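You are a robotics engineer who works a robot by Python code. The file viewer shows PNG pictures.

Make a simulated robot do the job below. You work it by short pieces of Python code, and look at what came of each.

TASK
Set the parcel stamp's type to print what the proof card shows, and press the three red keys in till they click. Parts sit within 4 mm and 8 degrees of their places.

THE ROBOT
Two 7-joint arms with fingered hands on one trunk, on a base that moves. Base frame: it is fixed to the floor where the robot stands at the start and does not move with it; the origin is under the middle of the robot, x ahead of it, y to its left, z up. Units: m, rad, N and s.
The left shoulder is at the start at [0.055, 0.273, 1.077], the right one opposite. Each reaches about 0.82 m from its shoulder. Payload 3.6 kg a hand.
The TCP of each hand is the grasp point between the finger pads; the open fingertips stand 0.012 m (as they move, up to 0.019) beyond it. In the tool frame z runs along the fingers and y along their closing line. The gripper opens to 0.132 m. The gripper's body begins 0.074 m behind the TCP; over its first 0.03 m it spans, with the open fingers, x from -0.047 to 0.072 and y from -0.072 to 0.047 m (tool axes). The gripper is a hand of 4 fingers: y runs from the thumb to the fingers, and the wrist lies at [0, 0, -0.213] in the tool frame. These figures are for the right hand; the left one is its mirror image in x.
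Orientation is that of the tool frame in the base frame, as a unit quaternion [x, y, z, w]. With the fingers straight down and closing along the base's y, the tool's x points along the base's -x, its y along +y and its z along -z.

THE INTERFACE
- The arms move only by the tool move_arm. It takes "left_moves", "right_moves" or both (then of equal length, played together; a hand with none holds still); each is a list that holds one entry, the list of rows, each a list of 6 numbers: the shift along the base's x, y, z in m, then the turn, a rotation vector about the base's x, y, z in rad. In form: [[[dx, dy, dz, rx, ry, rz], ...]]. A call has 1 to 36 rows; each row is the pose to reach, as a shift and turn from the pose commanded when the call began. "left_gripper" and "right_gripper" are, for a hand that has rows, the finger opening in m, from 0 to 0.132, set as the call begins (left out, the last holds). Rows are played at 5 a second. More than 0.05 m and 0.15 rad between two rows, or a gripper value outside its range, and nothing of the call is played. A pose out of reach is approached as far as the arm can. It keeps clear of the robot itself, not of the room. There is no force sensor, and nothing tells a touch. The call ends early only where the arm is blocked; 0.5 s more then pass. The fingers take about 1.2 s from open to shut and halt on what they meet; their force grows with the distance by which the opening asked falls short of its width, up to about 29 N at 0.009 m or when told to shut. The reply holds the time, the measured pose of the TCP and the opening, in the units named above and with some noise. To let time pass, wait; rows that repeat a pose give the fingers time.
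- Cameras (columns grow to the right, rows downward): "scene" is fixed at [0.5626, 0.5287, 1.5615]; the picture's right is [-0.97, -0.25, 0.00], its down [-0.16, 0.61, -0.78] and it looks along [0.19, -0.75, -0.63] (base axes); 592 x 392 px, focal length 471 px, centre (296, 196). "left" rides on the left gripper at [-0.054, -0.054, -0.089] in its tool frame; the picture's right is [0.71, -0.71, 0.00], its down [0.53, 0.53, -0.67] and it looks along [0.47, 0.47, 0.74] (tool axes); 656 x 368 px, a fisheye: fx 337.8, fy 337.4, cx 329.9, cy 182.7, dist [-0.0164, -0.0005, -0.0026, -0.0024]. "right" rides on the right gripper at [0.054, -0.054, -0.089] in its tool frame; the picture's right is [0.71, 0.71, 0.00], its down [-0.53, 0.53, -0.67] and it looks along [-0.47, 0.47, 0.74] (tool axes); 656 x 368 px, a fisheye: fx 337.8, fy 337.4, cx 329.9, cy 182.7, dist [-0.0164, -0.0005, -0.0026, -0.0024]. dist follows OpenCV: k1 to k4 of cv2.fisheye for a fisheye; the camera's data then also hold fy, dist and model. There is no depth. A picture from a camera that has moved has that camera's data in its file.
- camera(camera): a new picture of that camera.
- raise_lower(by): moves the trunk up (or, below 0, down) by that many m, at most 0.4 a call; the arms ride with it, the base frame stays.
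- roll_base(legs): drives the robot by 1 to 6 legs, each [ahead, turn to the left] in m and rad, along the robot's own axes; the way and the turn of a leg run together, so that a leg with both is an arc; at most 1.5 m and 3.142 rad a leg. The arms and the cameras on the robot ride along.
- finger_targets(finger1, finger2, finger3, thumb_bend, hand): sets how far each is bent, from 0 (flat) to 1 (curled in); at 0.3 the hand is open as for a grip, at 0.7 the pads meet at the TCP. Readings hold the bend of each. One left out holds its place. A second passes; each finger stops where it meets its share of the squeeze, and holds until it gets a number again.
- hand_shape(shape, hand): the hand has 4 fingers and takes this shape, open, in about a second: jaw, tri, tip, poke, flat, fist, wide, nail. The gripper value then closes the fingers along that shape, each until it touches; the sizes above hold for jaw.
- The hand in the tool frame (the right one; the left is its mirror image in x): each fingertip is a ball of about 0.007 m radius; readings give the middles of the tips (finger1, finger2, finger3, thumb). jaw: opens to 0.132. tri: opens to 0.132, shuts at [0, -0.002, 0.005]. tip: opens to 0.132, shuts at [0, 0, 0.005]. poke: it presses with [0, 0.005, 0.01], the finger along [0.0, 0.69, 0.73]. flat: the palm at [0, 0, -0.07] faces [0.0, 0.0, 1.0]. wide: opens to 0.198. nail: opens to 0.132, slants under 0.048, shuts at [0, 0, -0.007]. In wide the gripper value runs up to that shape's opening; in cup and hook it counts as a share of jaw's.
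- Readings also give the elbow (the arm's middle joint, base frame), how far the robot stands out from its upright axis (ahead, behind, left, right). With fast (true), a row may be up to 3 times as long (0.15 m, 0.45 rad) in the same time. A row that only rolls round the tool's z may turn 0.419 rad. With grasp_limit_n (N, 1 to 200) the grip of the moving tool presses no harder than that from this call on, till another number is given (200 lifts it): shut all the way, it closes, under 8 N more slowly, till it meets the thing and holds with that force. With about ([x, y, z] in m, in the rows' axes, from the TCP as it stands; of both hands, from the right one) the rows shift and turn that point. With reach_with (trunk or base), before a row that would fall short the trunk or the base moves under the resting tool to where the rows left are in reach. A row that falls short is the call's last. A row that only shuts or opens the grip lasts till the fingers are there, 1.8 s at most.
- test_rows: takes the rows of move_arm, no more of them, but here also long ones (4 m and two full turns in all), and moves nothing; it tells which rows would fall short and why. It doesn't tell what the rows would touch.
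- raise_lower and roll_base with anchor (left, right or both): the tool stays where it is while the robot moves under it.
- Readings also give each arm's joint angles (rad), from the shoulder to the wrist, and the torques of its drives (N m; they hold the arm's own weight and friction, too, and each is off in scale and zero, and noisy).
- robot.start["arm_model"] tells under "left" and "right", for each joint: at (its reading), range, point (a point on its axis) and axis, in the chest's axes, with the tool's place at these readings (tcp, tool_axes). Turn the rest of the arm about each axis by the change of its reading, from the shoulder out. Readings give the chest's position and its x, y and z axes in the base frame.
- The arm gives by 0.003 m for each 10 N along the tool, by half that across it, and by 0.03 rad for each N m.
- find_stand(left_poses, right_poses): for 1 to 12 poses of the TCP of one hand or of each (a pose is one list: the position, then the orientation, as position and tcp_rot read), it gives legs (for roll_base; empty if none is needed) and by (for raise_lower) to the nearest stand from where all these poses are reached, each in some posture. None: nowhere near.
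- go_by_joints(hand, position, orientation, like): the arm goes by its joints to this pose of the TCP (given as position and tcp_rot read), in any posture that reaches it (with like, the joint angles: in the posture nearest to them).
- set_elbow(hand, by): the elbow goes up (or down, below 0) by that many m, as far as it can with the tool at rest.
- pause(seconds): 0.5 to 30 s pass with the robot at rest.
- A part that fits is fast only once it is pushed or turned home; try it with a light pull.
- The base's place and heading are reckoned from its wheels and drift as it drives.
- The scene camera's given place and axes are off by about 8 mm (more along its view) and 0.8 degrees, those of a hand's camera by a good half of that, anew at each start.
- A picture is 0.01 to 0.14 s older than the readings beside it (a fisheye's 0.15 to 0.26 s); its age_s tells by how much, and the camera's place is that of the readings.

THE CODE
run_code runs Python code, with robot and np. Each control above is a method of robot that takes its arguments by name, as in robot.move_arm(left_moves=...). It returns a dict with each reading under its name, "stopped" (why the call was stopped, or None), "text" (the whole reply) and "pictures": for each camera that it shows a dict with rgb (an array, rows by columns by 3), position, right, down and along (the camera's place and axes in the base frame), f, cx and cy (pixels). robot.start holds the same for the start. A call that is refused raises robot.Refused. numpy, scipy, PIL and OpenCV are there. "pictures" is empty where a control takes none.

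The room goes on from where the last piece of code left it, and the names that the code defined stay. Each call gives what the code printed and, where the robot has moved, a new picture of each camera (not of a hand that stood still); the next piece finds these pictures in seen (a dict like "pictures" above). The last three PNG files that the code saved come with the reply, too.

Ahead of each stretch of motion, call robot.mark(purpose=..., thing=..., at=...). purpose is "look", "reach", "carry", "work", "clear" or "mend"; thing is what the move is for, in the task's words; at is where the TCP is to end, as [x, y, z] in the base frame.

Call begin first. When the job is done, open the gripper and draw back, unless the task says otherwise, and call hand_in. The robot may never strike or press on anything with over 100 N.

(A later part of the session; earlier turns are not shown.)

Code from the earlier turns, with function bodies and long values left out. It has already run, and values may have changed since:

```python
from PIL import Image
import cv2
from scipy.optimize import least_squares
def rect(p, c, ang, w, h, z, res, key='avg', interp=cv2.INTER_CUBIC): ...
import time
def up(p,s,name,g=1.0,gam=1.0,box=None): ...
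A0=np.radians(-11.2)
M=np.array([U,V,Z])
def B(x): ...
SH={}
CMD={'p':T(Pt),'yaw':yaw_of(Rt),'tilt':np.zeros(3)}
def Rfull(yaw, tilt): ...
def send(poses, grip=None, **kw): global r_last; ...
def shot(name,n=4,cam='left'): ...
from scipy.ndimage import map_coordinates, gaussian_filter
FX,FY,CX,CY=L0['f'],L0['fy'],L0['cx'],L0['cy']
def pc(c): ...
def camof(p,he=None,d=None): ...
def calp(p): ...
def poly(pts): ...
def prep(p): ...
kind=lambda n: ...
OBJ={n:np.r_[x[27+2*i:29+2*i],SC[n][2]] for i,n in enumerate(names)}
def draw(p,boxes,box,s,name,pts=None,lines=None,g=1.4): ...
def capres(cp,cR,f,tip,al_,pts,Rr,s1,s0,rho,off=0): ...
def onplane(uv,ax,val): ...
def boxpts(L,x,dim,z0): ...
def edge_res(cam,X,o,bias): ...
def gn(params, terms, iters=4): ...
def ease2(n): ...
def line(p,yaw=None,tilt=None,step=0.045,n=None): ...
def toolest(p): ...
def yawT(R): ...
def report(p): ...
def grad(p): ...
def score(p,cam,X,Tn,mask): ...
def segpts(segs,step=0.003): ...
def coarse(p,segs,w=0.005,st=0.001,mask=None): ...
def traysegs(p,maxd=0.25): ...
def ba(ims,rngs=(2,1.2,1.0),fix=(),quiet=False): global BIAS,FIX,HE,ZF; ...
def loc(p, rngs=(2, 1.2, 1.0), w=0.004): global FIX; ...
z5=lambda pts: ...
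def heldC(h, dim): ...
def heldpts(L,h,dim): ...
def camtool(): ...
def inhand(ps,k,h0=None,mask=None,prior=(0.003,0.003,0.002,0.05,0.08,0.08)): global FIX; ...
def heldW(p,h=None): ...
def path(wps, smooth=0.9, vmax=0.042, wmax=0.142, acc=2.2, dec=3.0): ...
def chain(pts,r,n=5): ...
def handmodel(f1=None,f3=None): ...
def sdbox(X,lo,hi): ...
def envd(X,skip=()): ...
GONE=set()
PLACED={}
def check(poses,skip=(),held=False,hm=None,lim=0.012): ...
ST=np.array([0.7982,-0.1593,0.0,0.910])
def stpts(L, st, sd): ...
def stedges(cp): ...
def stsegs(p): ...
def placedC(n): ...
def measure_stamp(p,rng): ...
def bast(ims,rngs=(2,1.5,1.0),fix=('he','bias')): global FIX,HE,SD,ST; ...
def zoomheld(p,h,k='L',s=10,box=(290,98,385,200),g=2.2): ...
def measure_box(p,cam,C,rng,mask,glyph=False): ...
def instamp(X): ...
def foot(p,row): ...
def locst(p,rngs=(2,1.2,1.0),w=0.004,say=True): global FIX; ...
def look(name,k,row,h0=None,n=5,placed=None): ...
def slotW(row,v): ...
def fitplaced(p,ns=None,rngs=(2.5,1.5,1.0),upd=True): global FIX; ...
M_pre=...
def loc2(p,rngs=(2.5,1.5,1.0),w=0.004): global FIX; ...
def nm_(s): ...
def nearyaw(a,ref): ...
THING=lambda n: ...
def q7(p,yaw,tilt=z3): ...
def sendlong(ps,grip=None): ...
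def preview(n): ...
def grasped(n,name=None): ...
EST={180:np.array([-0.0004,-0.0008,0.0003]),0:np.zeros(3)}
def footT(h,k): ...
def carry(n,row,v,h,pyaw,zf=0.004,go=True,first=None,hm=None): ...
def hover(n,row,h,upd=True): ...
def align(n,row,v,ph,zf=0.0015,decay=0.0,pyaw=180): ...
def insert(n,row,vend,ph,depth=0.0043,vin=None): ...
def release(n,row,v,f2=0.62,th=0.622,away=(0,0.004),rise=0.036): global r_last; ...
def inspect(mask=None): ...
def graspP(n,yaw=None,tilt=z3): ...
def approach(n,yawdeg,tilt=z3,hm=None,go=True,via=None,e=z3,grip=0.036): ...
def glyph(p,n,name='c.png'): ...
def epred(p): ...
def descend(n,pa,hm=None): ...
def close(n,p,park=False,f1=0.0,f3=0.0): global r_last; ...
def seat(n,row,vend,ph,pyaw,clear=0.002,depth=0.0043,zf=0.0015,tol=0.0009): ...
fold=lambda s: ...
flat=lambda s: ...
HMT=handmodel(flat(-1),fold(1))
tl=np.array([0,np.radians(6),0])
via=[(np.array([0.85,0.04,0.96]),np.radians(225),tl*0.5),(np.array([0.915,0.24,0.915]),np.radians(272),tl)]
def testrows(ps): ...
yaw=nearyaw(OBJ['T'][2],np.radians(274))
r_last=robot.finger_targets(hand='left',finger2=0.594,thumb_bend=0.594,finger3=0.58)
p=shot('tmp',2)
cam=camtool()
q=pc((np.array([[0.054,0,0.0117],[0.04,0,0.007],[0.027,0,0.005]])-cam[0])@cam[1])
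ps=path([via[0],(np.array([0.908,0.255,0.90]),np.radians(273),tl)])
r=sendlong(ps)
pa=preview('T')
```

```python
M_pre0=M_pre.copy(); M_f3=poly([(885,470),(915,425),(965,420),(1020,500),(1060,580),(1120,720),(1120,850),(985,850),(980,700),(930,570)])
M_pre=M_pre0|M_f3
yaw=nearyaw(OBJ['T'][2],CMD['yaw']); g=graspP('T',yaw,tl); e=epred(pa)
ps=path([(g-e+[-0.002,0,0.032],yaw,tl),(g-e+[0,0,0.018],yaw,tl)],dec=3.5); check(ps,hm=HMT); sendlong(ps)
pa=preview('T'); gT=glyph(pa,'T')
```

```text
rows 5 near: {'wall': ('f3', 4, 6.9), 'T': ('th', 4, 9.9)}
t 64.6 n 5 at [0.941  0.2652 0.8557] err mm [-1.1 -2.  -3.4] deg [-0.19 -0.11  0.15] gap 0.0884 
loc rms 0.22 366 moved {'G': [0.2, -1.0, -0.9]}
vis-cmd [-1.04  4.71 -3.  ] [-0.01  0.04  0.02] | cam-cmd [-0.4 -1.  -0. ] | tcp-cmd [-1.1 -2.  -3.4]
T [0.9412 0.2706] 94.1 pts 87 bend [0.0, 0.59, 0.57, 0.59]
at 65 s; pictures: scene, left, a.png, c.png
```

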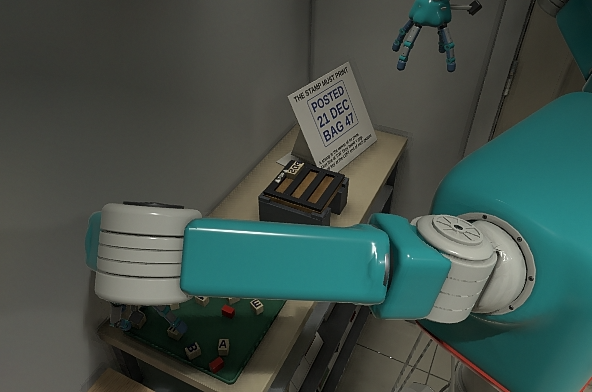

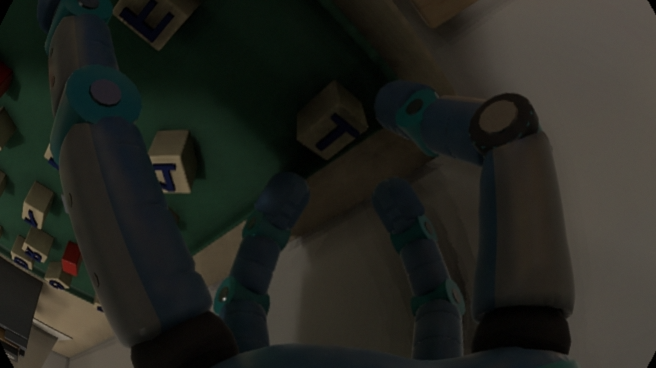

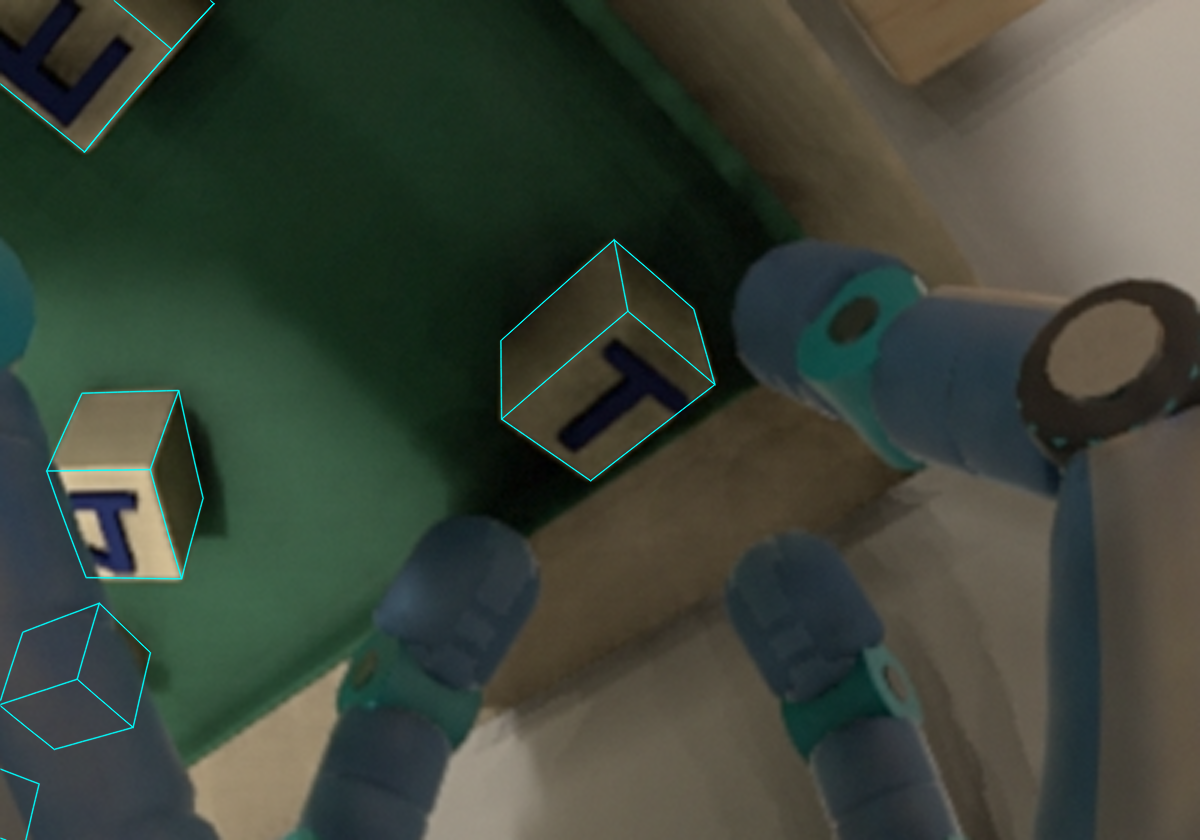

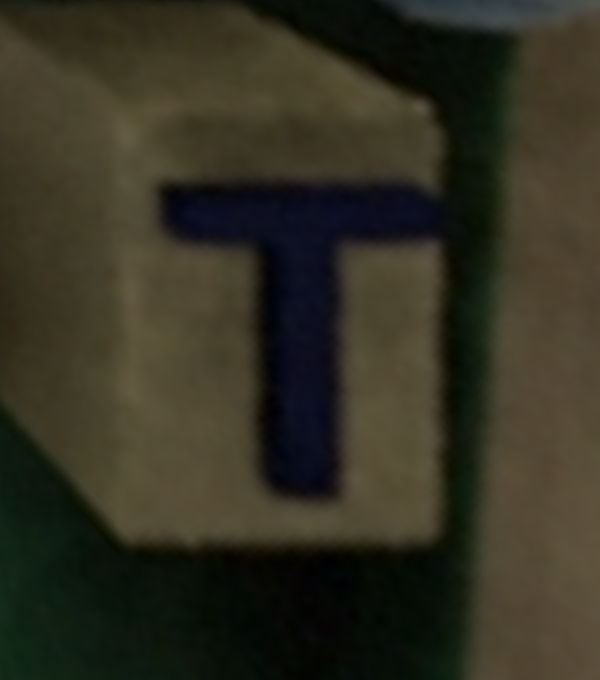

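```python
def grasped(n):
    p=shot(nm_('G'),4); p['d']=np.zeros(6); camof(p); h=inhand(p,kind(n),np.r_[0,0.001,0.0015,-CMD['tilt']])
    Image.fromarray(zoomheld(p,h,kind(n),s=4,box=(230,50,470,240))).save('b.png'); return p,h
def close(n,p,park=False,spare=dict(finger1=0.0,finger3=0.0)):
    global r_last
    tg=np.abs(p['tg']); okk=tg[0]<0.0018 and tg[1]<0.0015 and -0.0010<p['togo'][2]<0.0012; c=CMD['p']+p['togo']
    if not okk and not park: send([(c,CMD['yaw'],CMD['tilt'])]*3,grip=0.018)
    else:
        if not okk: send([(c,CMD['yaw'],CMD['tilt'])]*2)
        r_last=robot.finger_targets(hand='left',finger2=0.648,thumb_bend=0.652,**spare)
    print('tips',r_last['left_fingertips'],r_last['left_shape']); pg,h=grasped(n)
    assert abs(h[0])<0.0035 and -0.002<h[2]<0.0032 and np.abs(h[3:]+CMD['tilt']).max()<0.09; return h
def hover(n,row,h,upd=True):
    k=kind(n); p,f,yw,ax=look(nm_('H'),k,row,np.r_[h[:3],-CMD['tilt']]); p['f'],p['yw'],p['ax']=f,yw,ax
    p['fit']=fitplaced(p,[m for m in PLACED if np.linalg.norm(PLACED[m][:2]-CMD['p'][:2])<0.05])
    draw(p,[heldW(p)],(170,10,490,260),3.5,'a.png',None,stsegs(p),g=2); return p
pd=descend('T',pa,HMT); h=close('T',pd,True,{})
GONE.add('T'); c=CMD['p']; y=CMD['yaw']
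robot.mark(purpose='carry',thing='letter T',at=[float(x) for x in B(slotW(1,0.056)[[0,1,3]]+[0,0,0.021])])
ps=path([(c+[-0.002,0,0.03],y,tl),(np.array([0.87,0.12,0.94]),np.radians(235),tl),(np.array([0.845,0.0,0.965]),np.radians(205),tl)]); check(ps,held=True,hm=HMT); sendlong(ps)
r_last=robot.finger_targets(hand='left',finger3=0.0); print(r_last['left_fingertips'])
M_pre=M_pre0; pg,h=grasped('T')
```

```text
rows 4 near: {'F': ('f1', 3, 3.6)}
t 65.8 n 4 at [0.9407 0.2645 0.8413] err mm [-0.8 -2.3 -1.1] deg [-0.19 -0.11  0.07] gap 0.0881 
loc rms 0.21 407 moved {'2': [-0.6, -1.9, 0.3]}
vis-cmd [-1.21  4.12 -1.53] [ 0.03 -0.06 -0.03] | cam-cmd [ 0.9 -0.6  0. ] | tcp-cmd [-0.8 -2.3 -1.1]
T [0.9412 0.2706] 94.5 pts 91 bend [0.0, 0.59, 0.57, 0.59]
to go tool [-0.01 -1.26  0.19] yaw 0.42
tips [[-0.0984, -0.0001, -0.0123], [0.0002, 0.0173, 0.0049], [0.0287, 0.0, 0.0058], [0.0, -0.0159, 0.007]] fingers
in hand mm [0.7  3.14 0.98] deg [-0.23 -5.62 -0.04] sd [0.29 0.27 0.45 0.67 0.66 0.53] rms 0.1 77
rows 12 near: {'wall': ('f3', 0, 7.7), 'F': ('f1', 0, 5.6)}
t 69.9 n 12 at [ 0.8432 -0.0012  0.9633] err mm [-1.8 -1.2 -1.7] deg [-0.22  0.01  0.11] gap 0.0866 
[[-0.0984, -0.0001, -0.0123], [0.0, 0.0151, 0.0054], [0.0839, -0.0001, -0.002], [-0.0007, -0.0164, 0.0073]]
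in hand mm [ 0.18  1.91 -0.07] deg [-0.77 -5.49 -0.28] sd [0.16 0.16 0.27 0.31 0.37 0.28] rms 0.2 68
at 71 s; pictures: scene, left, a.png, b.png
```

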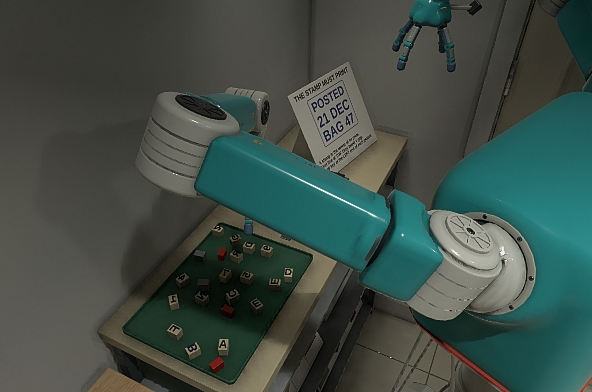

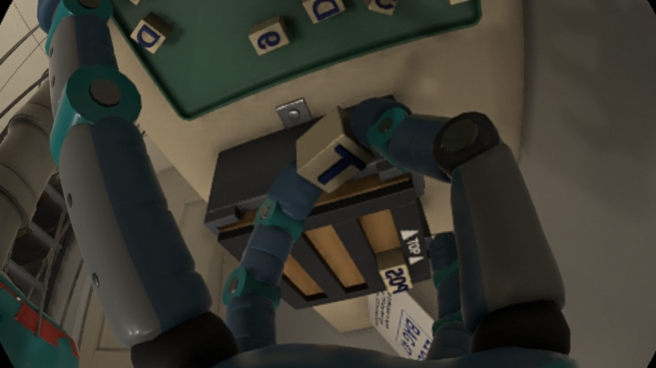

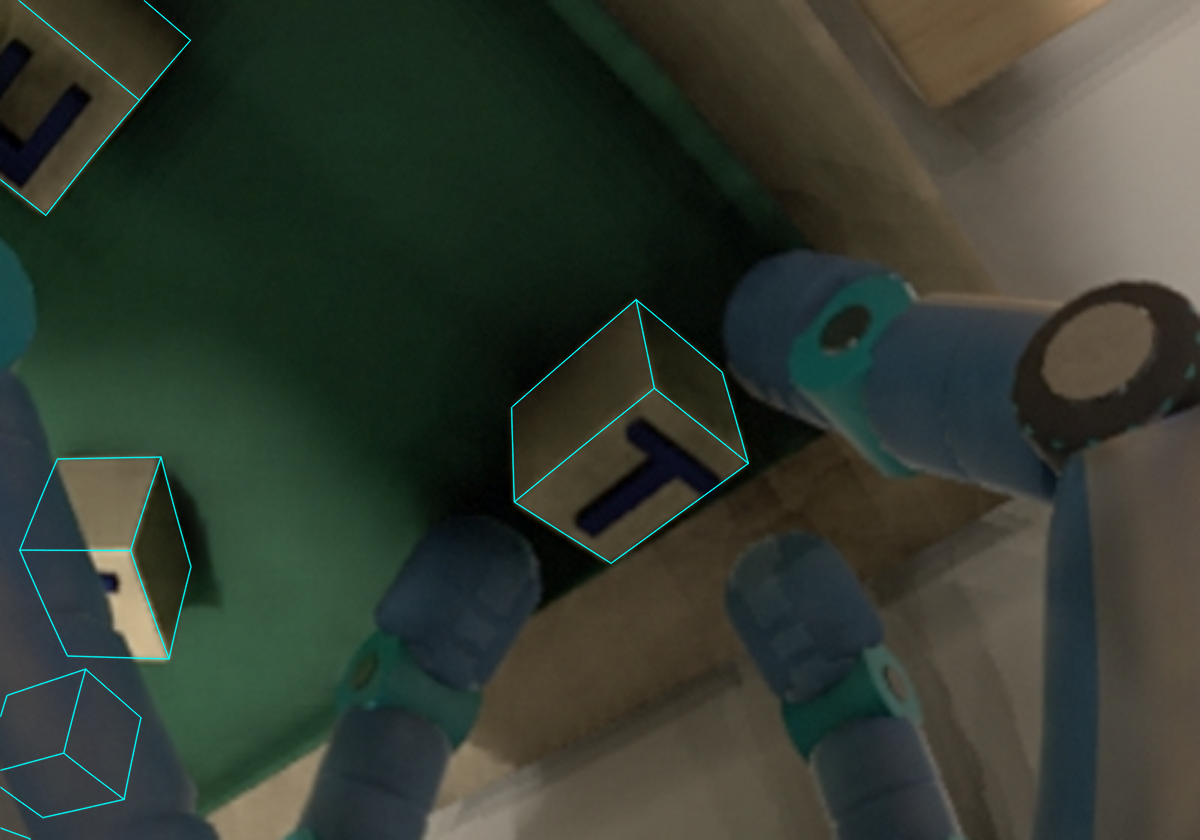

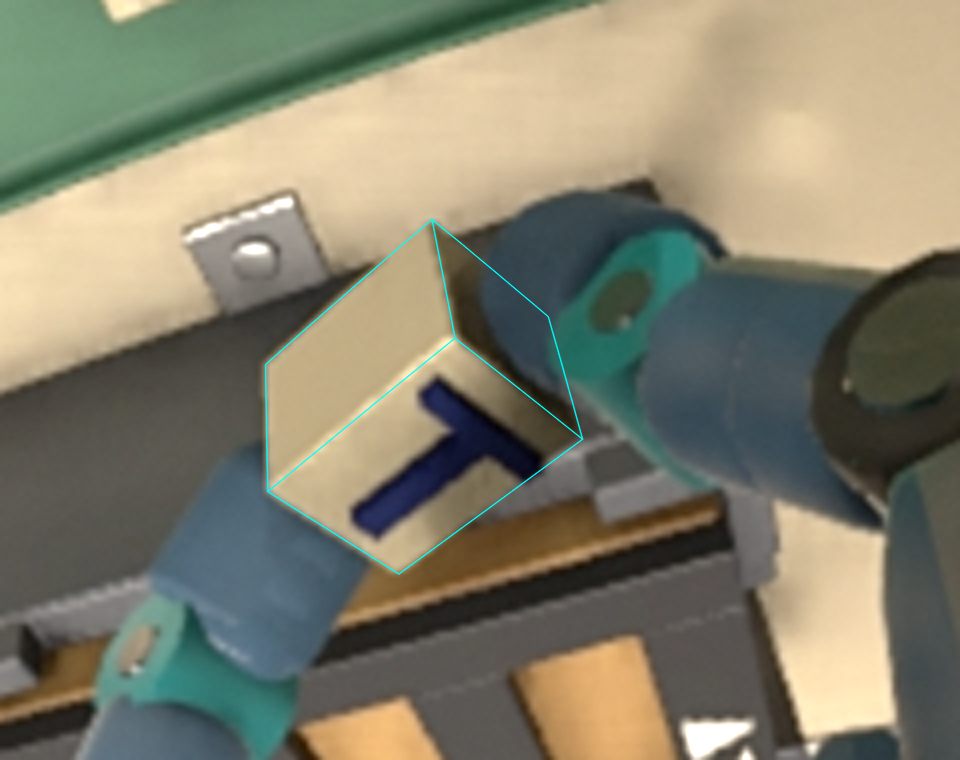

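```python
def carry(n,row,v,h,pyaw,zf=0.005,go=True,first=None,hm=None):
    k=kind(n); GONE.add(n); c=CMD['p']; y=CMD['yaw']; tl=CMD['tilt']; yaw=np.radians(pyaw)+ST[2]
    h=h.copy(); h[3]=-tl[0]+(h[3]+tl[0])*0.3; R_=M@Rfull(yaw,tl); s=slotW(row,v); tgt=np.r_[s[:2],ST[3]+zf]-R_@footT(h,k)-EST[pyaw%360]
    hi=tgt+[0,0,0.026]; m2=np.array([tgt[0],max(tgt[1],-0.17),0.965])
    if c[2]>0.94: wps=[]
    else:
        a=first or [(np.array([c[0],c[1],0.872]),y,tl)]; c=a[-1][0]
        m=np.array([c[0]+(tgt[0]-c[0])*(c[1]-0.035)/(c[1]-tgt[1]) if c[1]>0.035 else c[0],min(c[1],0.035),0.955])
        L=np.array([np.linalg.norm(m-c),np.linalg.norm(m2-m)]); fr=L[0]/L.sum(); wps=a+[(m,y+(yaw-y)*fr,tl)]
    ps=path(wps+[(m2,yaw,tl),(hi,yaw,tl),(tgt,yaw,tl)],dec=4); near=check(ps,held=True,lim=0.006,hm=hm)
    if not go: return ps
    assert all(v_[2]>0.5 or (v_[1]==0) for v_ in near.values())
    robot.mark(purpose='carry',thing=THING(n),at=[float(x) for x in B(tgt-[0,0,0.009])])
    sendlong(ps); return hover(n,row,h)
EST[180]=np.array([-0.0004,-0.0015,0.0005])
ph=carry('T',1,0.0615,h,180); print(r_last['left_fingertips'])
ph,ok=seat('T',1,0.0563,ph,180,clear=0.003,depth=0.0033)
```

```text
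rows 8 near: {'stamp': ('held', 7, 2.7), '@S': ('held', 7, 3.6)}
t 73.0 n 8 at [ 0.8425 -0.1503  0.933 ] err mm [ 0.8  0.6 -1. ] deg [-0.   -0.28 -0.18] gap 0.087 
in hand mm [ 0.21 -0.21  0.07] deg [-5.15 -4.89 -0.45] sd [0.17 0.2  0.29 0.46 0.33 0.3 ] rms 0.21 65
loc rms 0.14 238 sd [0.06 0.15 0.15] vis-cmd [0.96 0.19 0.24] [ 0.06 -0.23 -0.08] | cam-cmd [ 0.8 -0.7 -1.4] | tcp-cmd [ 0.8  0.6 -1. ]
foot u,v,z mm [ 2.07 62.98  4.68] yaw 0.05 lean u,v [4.93 1.04]
  O u,v,z [-0.07 24.32 -8.14] yaw 1.4 sd [0.31 0.53 0.5 ] rms 0.38 31
[[-0.0984, -0.0001, -0.0123], [0.0, 0.0151, 0.0054], [0.089, 0.0003, -0.005], [-0.0007, -0.0164, 0.0073]]
t 74.1 n 3 at [ 0.8395 -0.1531  0.9299] err mm [-0.6  1.  -0.9] deg [-0.   -0.27  0.04] gap 0.087 
in hand mm [ 0.33 -0.07  0.32] deg [-5.4  -4.91 -0.36] sd [0.21 0.23 0.37 0.5  0.33 0.32] rms 0.24 64
loc rms 0.14 238 sd [0.06 0.13 0.13] vis-cmd [-0.47  0.27  0.87] [-0.06 -0.34  0.1 ] | cam-cmd [-0.4 -0.3  1. ] | tcp-cmd [-0.6  1.  -0.9]
foot u,v,z mm [-1.2  59.71  1.82] yaw 0.07 lean u,v [5.06 1.15]
  O u,v,z [-0.38 23.91 -8.53] yaw 1.4 sd [0.31 0.56 0.51] rms 0.31 28
t 74.7 n 3 at [ 0.8407 -0.1547  0.9299] err mm [-0.6 -0.2 -0.5] deg [-0.   -0.27  0.1 ] gap 0.087 
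in hand mm [ 0.31 -0.1   0.28] deg [-5.38 -4.88 -0.38] sd [0.21 0.23 0.36 0.49 0.32 0.32] rms 0.23 67
loc rms 0.13 234 sd [0.07 0.23 0.15] vis-cmd [-0.9   0.36  0.87] [ 0.07 -0.22  0.06] | cam-cmd [-0.6  0.6 -0.5] | tcp-cmd [-0.6 -0.2 -0.5]
foot u,v,z mm [-0.44 59.45  1.54] yaw -0.01 lean u,v [5.16 1.04]
  O u,v,z [-0.23 24.08 -8.28] yaw 1.5 sd [0.28 0.51 0.47] rms 0.4 30
t 76.2 n 5 at [ 0.8419 -0.1567  0.927 ] err mm [0.2 1.  1.4] deg [ 0.02 -0.43  0.03] gap 0.0864 
in hand mm [ 0.05  1.14 -0.53] deg [-2.42 -4.92 -1.36] sd [0.19 0.21 0.34 0.4  0.29 0.3 ] rms 0.25 74
loc rms 0.15 218 sd [0.07 0.21 0.15] vis-cmd [-0.76  1.45  2.32] [ 0.03 -0.52  0.25] | cam-cmd [0.2 0.2 1.6] | tcp-cmd [0.2 1.  1.4]
foot u,v,z mm [-0.13 57.72 -1.14] yaw 1.34 lean u,v [1.96 1.08]
  P u,v,z [-0.07  7.73 -7.36] yaw 1.1 sd [0.22 0.49 0.38] rms 0.32 39
  O u,v,z [-0.07 24.67 -7.9 ] yaw 0.5 sd [0.25 0.47 0.41] rms 0.35 37
CHECK
at 76 s; pictures: scene, left, a.png
```

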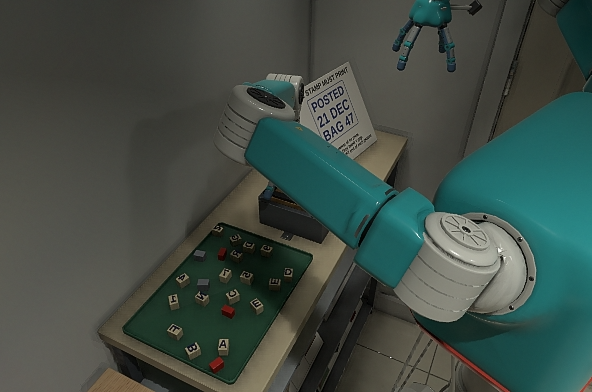

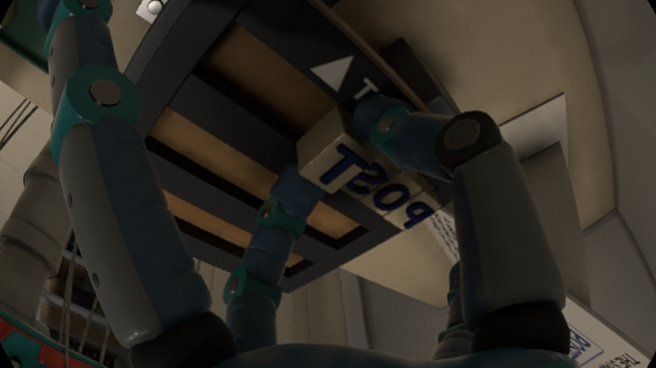

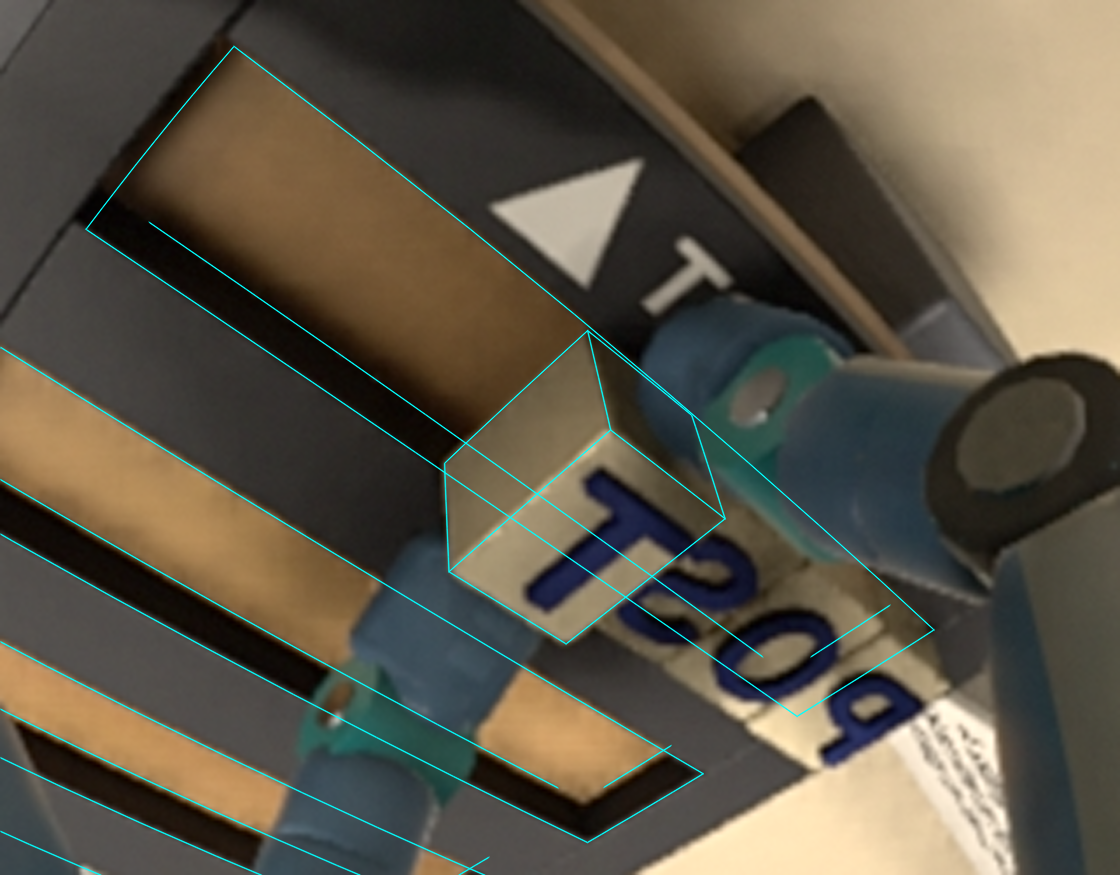

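```python
pv=release('T',1,0.0573,away=(0,0.0))
```

```text
tips [-0.0001, 0.0183, 0.0045] [-0.0001, -0.0212, 0.0053]
t 78.7 n 4 at [ 0.8411 -0.1578  0.9602] err mm [-0.6 -0.2 -1.4] deg [-0.03  0.05 -0.08] gap 0.0874 
loc rms 0.13 273 sd [0.06 0.27 0.19] vis-cmd [-0.35 -0.46 -3.15] [ 0.01 -0.1   0.12] | cam-cmd [-0.1 -0.4  0.2] | tcp-cmd [-0.6 -0.2 -1.4]
  T u,v,z [ 0.02 57.51 -8.54] yaw 0.0 sd [0.17 0.2  0.39] rms 0.27 55
  S u,v,z [-0.32 40.22 -8.89] yaw 0.3 sd [0.35 0.44 0.73] rms 0.28 26
  O u,v,z [ 0.15 24.12 -7.54] yaw 1.1 sd [0.47 0.75 0.94] rms 0.22 17
  P u,v,z [-0.2   7.97 -7.63] yaw 0.4 sd [0.45 0.79 0.89] rms 0.23 19
at 79 s; pictures: scene, left, a.png
```

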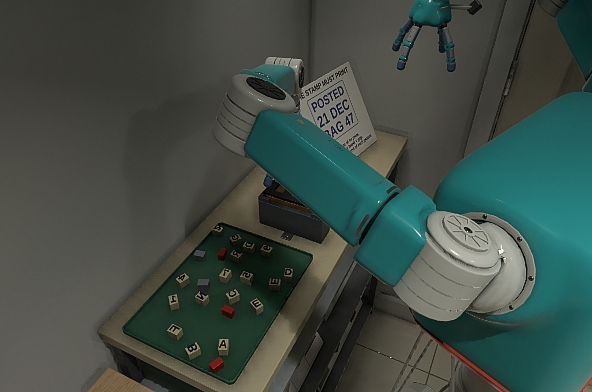

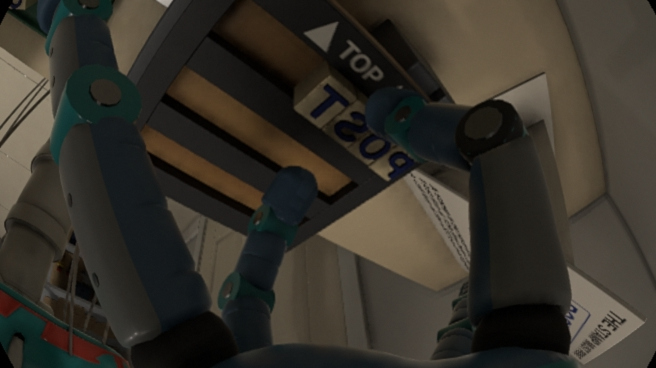

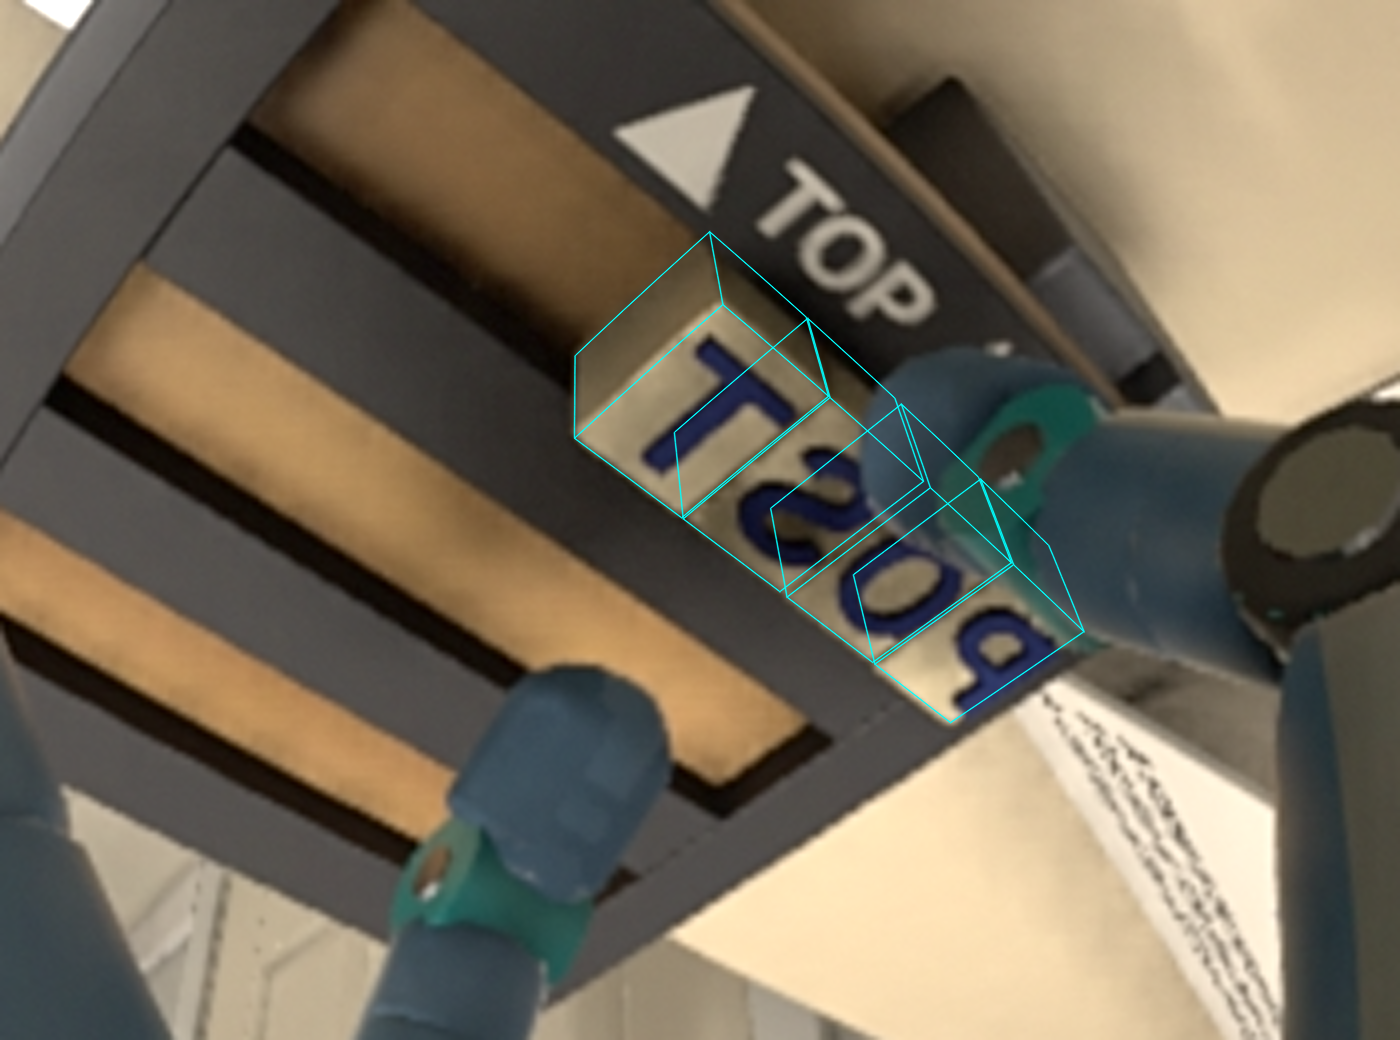

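```python
PLACED['S']=slotW(1,0.0406); PLACED['T']=slotW(1,0.0573)
print(list(SH))
Hs=[n for n in SH if n[0]=='H']
ims_=[draw(SH[n],[],(215,85,500,310),3.5,None,g=2) for n in ('M1',Hs[0],Hs[3],Hs[6])]
Image.fromarray(np.concatenate([np.concatenate(ims_[:2],1),np.concatenate(ims_[2:],1)],0)).save('a.png')
up(SH['RM2'],10,'b.png',1.4,0.8,(370,190,470,280))
```

```text
['L2', 'R2', 'S2', 'L3', 'L4', 'L5', 'L6', 'L7', 'M1', 'RM1', 'M2', 'RM2', 'M3', 'M4', 'M5', 'A1', 'A2', 'G3', 'H4', 'H5', 'H6', 'V7', 'A8', 'A9', 'G10', 'H11', 'H12', 'H13', 'V14', 'tmp', 'A15', 'A16', 'A17', 'G18', 'G19', 'H20', 'H21', 'H22', 'H23', 'V24']
at 79 s; pictures: a.png, b.png
```

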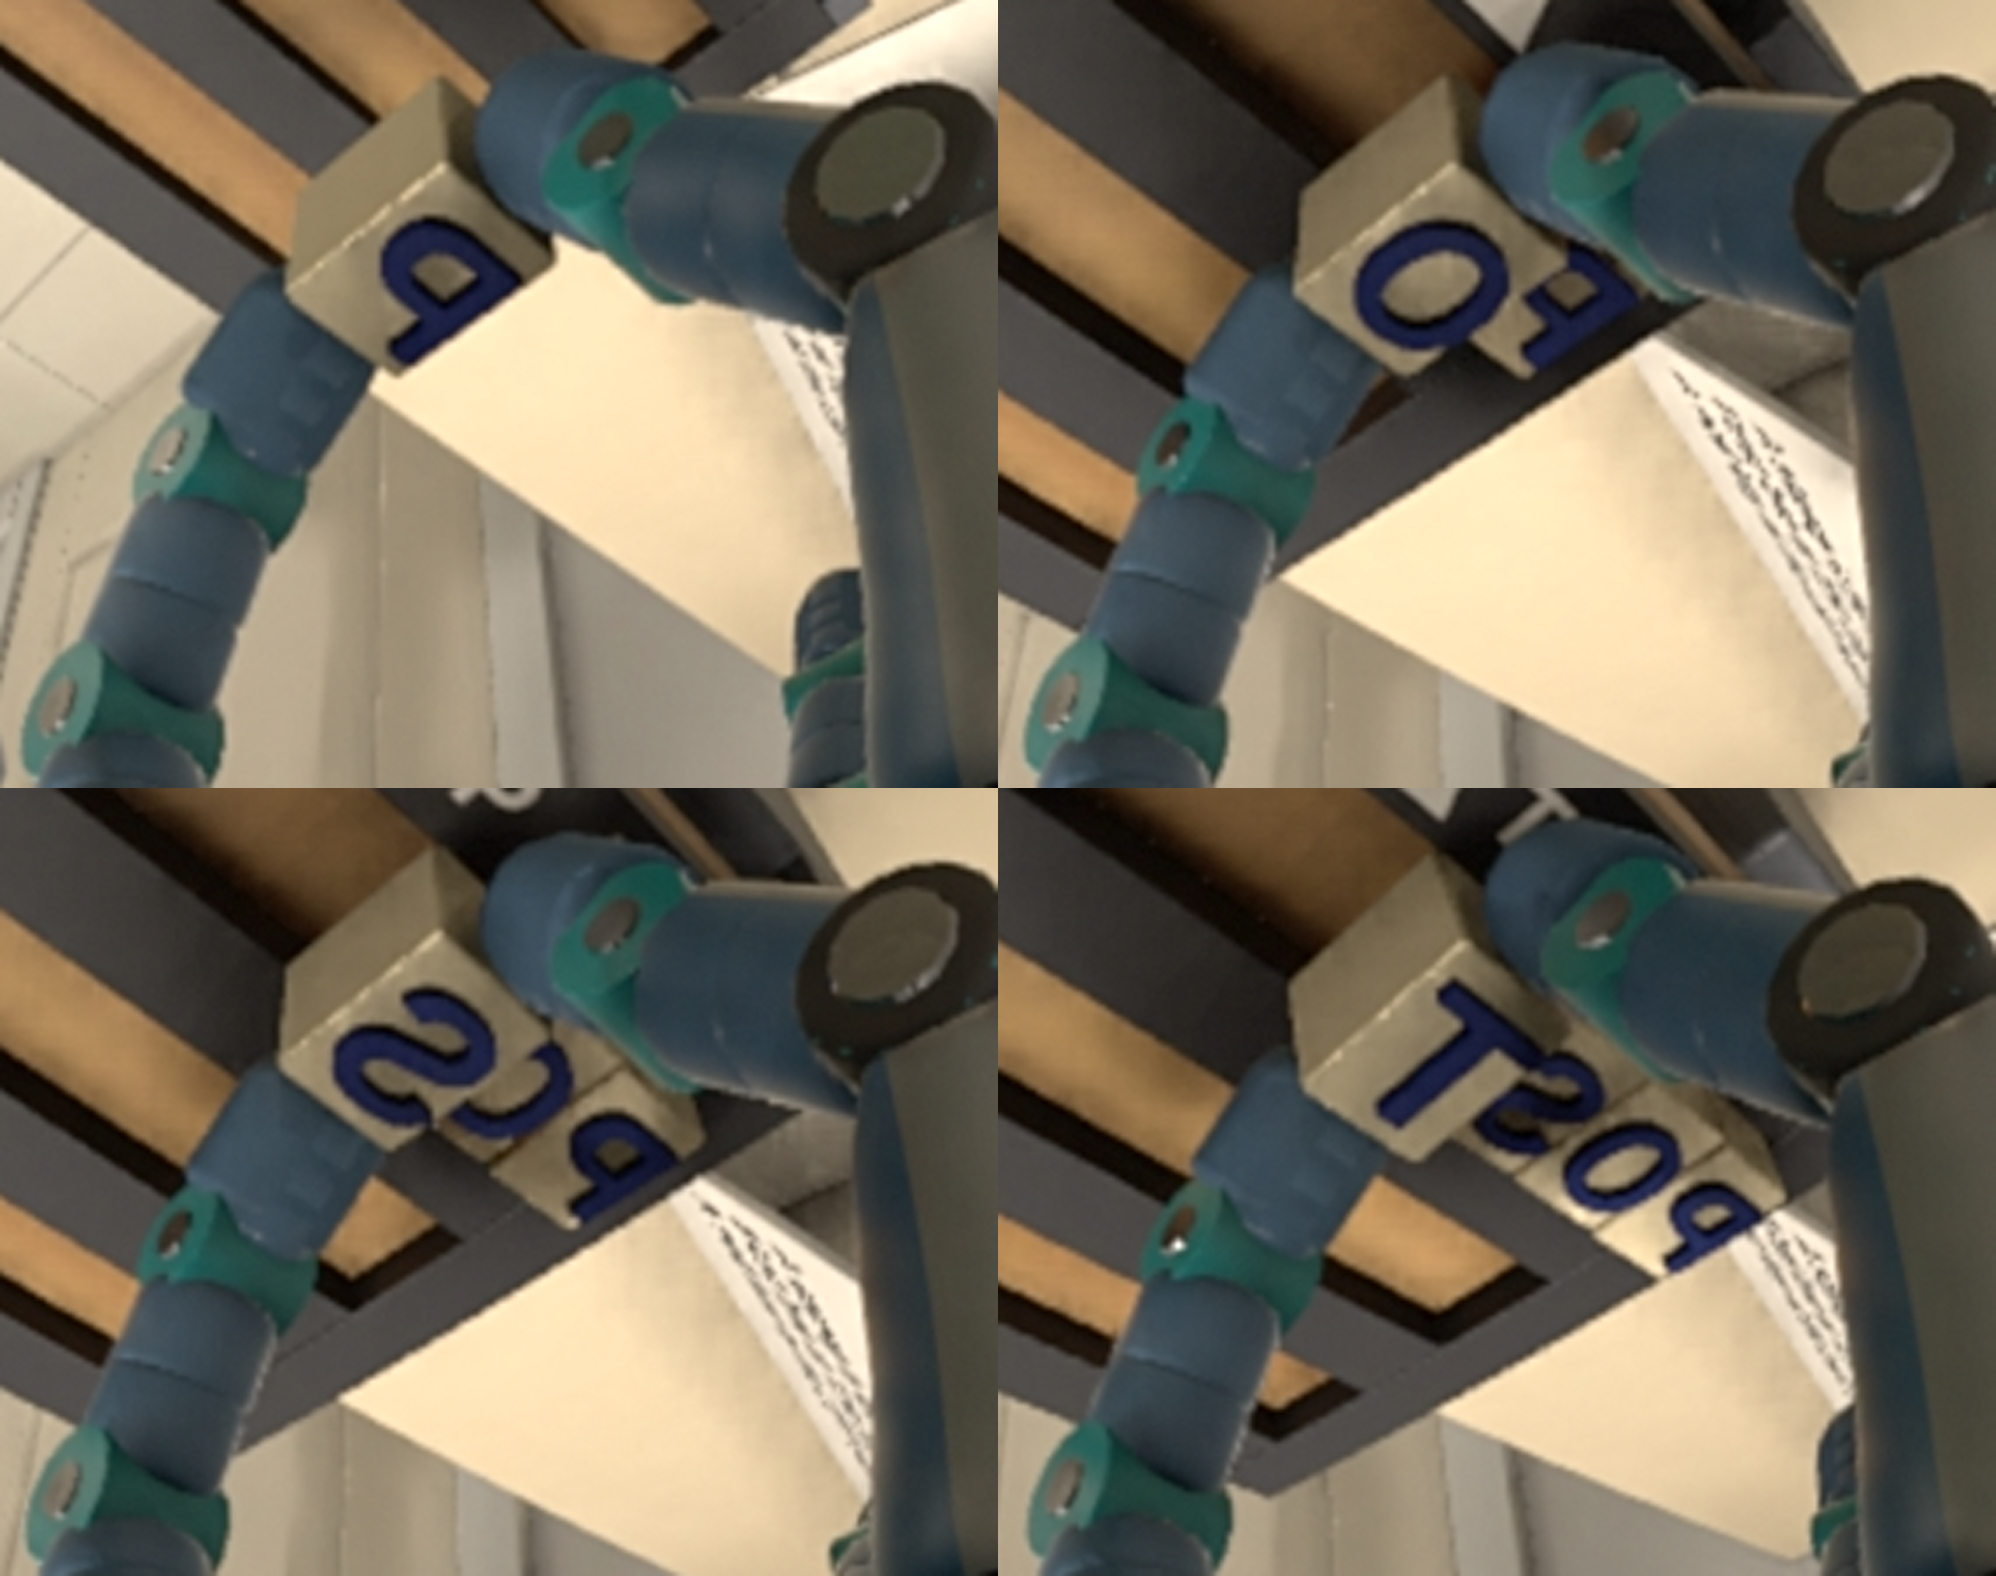

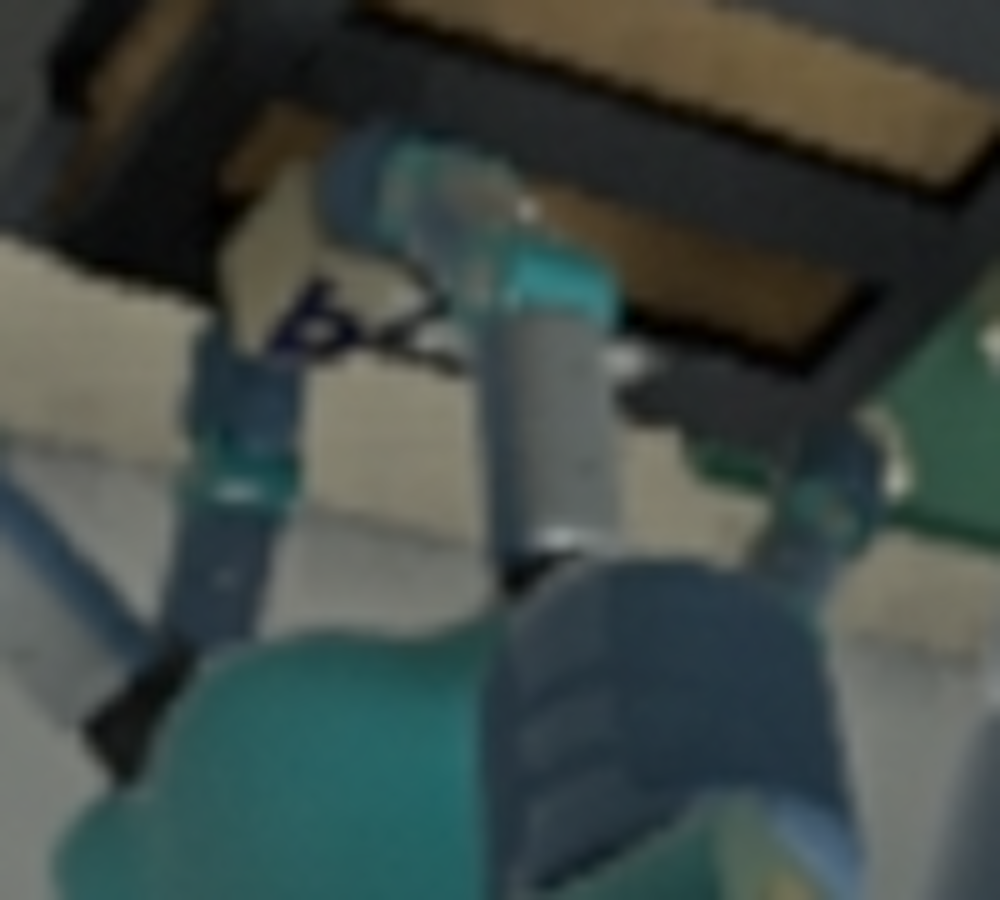

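```python
cp,cR=camtool(); z35=lambda u,v:(215+(u+.5)/3.5-.5,85+(v+.5)/3.5-.5)
for w in (0.0072,0.008):
    print(w,[np.round(onplane(z35(*q),0,-w)[1:]*1e3,1) for q in ((57,703),(170,450),(880,165),(606,142))])
p=SH['M1']
def snapo(pts):
    g=prep(p); pts=np.array([z35(*q) for q in pts]); out=[]
    for a,b in zip(pts[:-1],pts[1:]):
        t=(b-a)/np.linalg.norm(b-a); n=np.array([-t[1],t[0]])
        for f in (0.25,0.75):
            c=a+(b-a)*f; s=np.arange(-2.5,2.6,0.25); Q=c+s[:,None]*n; pr=np.stack([map_coordinates(g[...,k],[Q[:,1],Q[:,0]],order=1) for k in range(3)],-1)
            sg=np.linalg.norm(pr[4:]-pr[:-4],axis=1); out.append(c+n*s[2:-2][np.argmax(sg)])
    return np.array(out)
o2=np.r_[snapo([(187,372),(205,342),(225,312),(245,287),(265,273),(282,268)]),snapo([(372,380),(350,410),(330,438),(315,460)])]
ot=snapo([(545,218),(510,195),(485,165),(476,130),(482,95),(503,67),(535,51),(575,52),(620,60),(655,70)])
for nm,f,pts,tip in (('f2',1,o2,(0.0167,0.0057)),('th',3,ot,(-0.0151,0.0051))):
    fn=lambda x:np.r_[capres(cp,cR,f,np.array([x[3],x[0],x[1]]),x[2],pts,0.0085,0.0068,0.02,0.0071,0)/0.0003,x[3]/0.0004]
    s=least_squares(fn,[tip[0]*1.1,tip[1]+0.001,-0.6,0],x_scale=[1e-3,1e-3,0.1,1e-3]); print(nm,s.x[:2]*1e3,np.degrees(s.x[2]),s.x[3]*1e3,np.sqrt(np.diag(np.linalg.inv(s.jac.T@s.jac)))*[1e3,1e3,57,1e3],np.std(s.fun))
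print(SH['M1']['h'][:3]*1e3)
```

```text
0.0072 [array([ 43.5, -32.4]), array([30.1, -8.2]), array([-41.4, -32.3]), array([-24.1, -11.6])]
0.008 [array([ 41.9, -33.4]), array([28.8, -9.6]), array([-41.5, -33.3]), array([-24.5, -12.9])]
f2 [18.7257  5.7788] -49.70580964265185 -0.0016654667672094676 [0.555  0.695  3.6481 0.3209] 0.34054160743278794
th [-16.594    6.2265] -28.198180024612704 0.15706895823166733 [0.3202 0.8226 1.8033 0.3644] 0.36894958798175714
[-0.062   2.208   0.7387]
at 79 s; pictures: none, as the robot has not moved
```

```python
p=SH['H20']; im,ff=rect(calp(p),B([ST[0]+0.03,ST[1],0]),A0+ST[2],0.16,0.10,ST[3],0.000125); 
p=SH['H4']; im2,_=rect(calp(p),B([ST[0]+0.03,ST[1],0]),A0+ST[2],0.16,0.10,ST[3],0.000125)
im=np.concatenate([im[:500],im2[:500]],0); im=np.clip(255*(np.clip(im*2,0,255)/255)**0.8,0,255).astype(np.uint8).copy()
for v in (-0.0705,-0.05525,-0.02,0,0.02,0.05525,0.0705):
    x=int(round(640-v/0.000125)); 
    for y0 in (0,480,980): cv2.line(im,(x,y0),(x,y0+20),(0,255,255),1)
Image.fromarray(im).save('a.png')
```

```text
Traceback (most recent call last):
  File "code58", line 2, in <module>
    p=SH['H20']; im,ff=rect(calp(p),B([ST[0]+0.03,ST[1],0]),A0+ST[2],0.16,0.10,ST[3],0.000125);
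                       ~~~~^^^^^^^^^^^^^^^^^^^^^^^^^^^^^^^^^^^^^^^^^^^^^^^^^^^^^^^^^^^^^^^^^^^
  File "code3", line 9, in rect
    uv=proj(p,X).reshape(H,W,2).astype(np.float32)
       ~~~~^^^^^
  File "code2", line 31, in proj
    return np.stack([p['cx']+p['f']*c[:,0]*s,p['cy']+p['fy']*c[:,1]*s],1)
                             ~~~~~~^~~~~~~
ValueError: operands could not be broadcast together with shapes (3,) (1024000,)
at 79 s; pictures: none, as the robot has not moved
```

```python
def calp(p):
    c=camof(p); q=dict(p); q['f']=FX; q['position']=B(c[0]); Rb=M.T@c[1]; q['right'],q['down'],q['along']=Rb.T; return q
p=SH['H20']; im,ff=rect(calp(p),B([ST[0]+0.03,ST[1],0]),A0+ST[2],0.16,0.10,ST[3],0.000125); 
p=SH['H4']; im2,_=rect(calp(p),B([ST[0]+0.03,ST[1],0]),A0+ST[2],0.16,0.10,ST[3],0.000125)
im=np.concatenate([im[:500],im2[:500]],0); im=np.clip(255*(np.clip(im*2,0,255)/255)**0.8,0,255).astype(np.uint8).copy()
for v in (-0.0705,-0.05525,-0.02,0,0.02,0.05525,0.0705):
    x=int(round(640-v/0.000125)); 
    for y0 in (0,480,980): cv2.line(im,(x,y0),(x,y0+20),(0,255,255),1)
Image.fromarray(im).save('a.png')
```

```text
at 79 s; pictures: a.png
```

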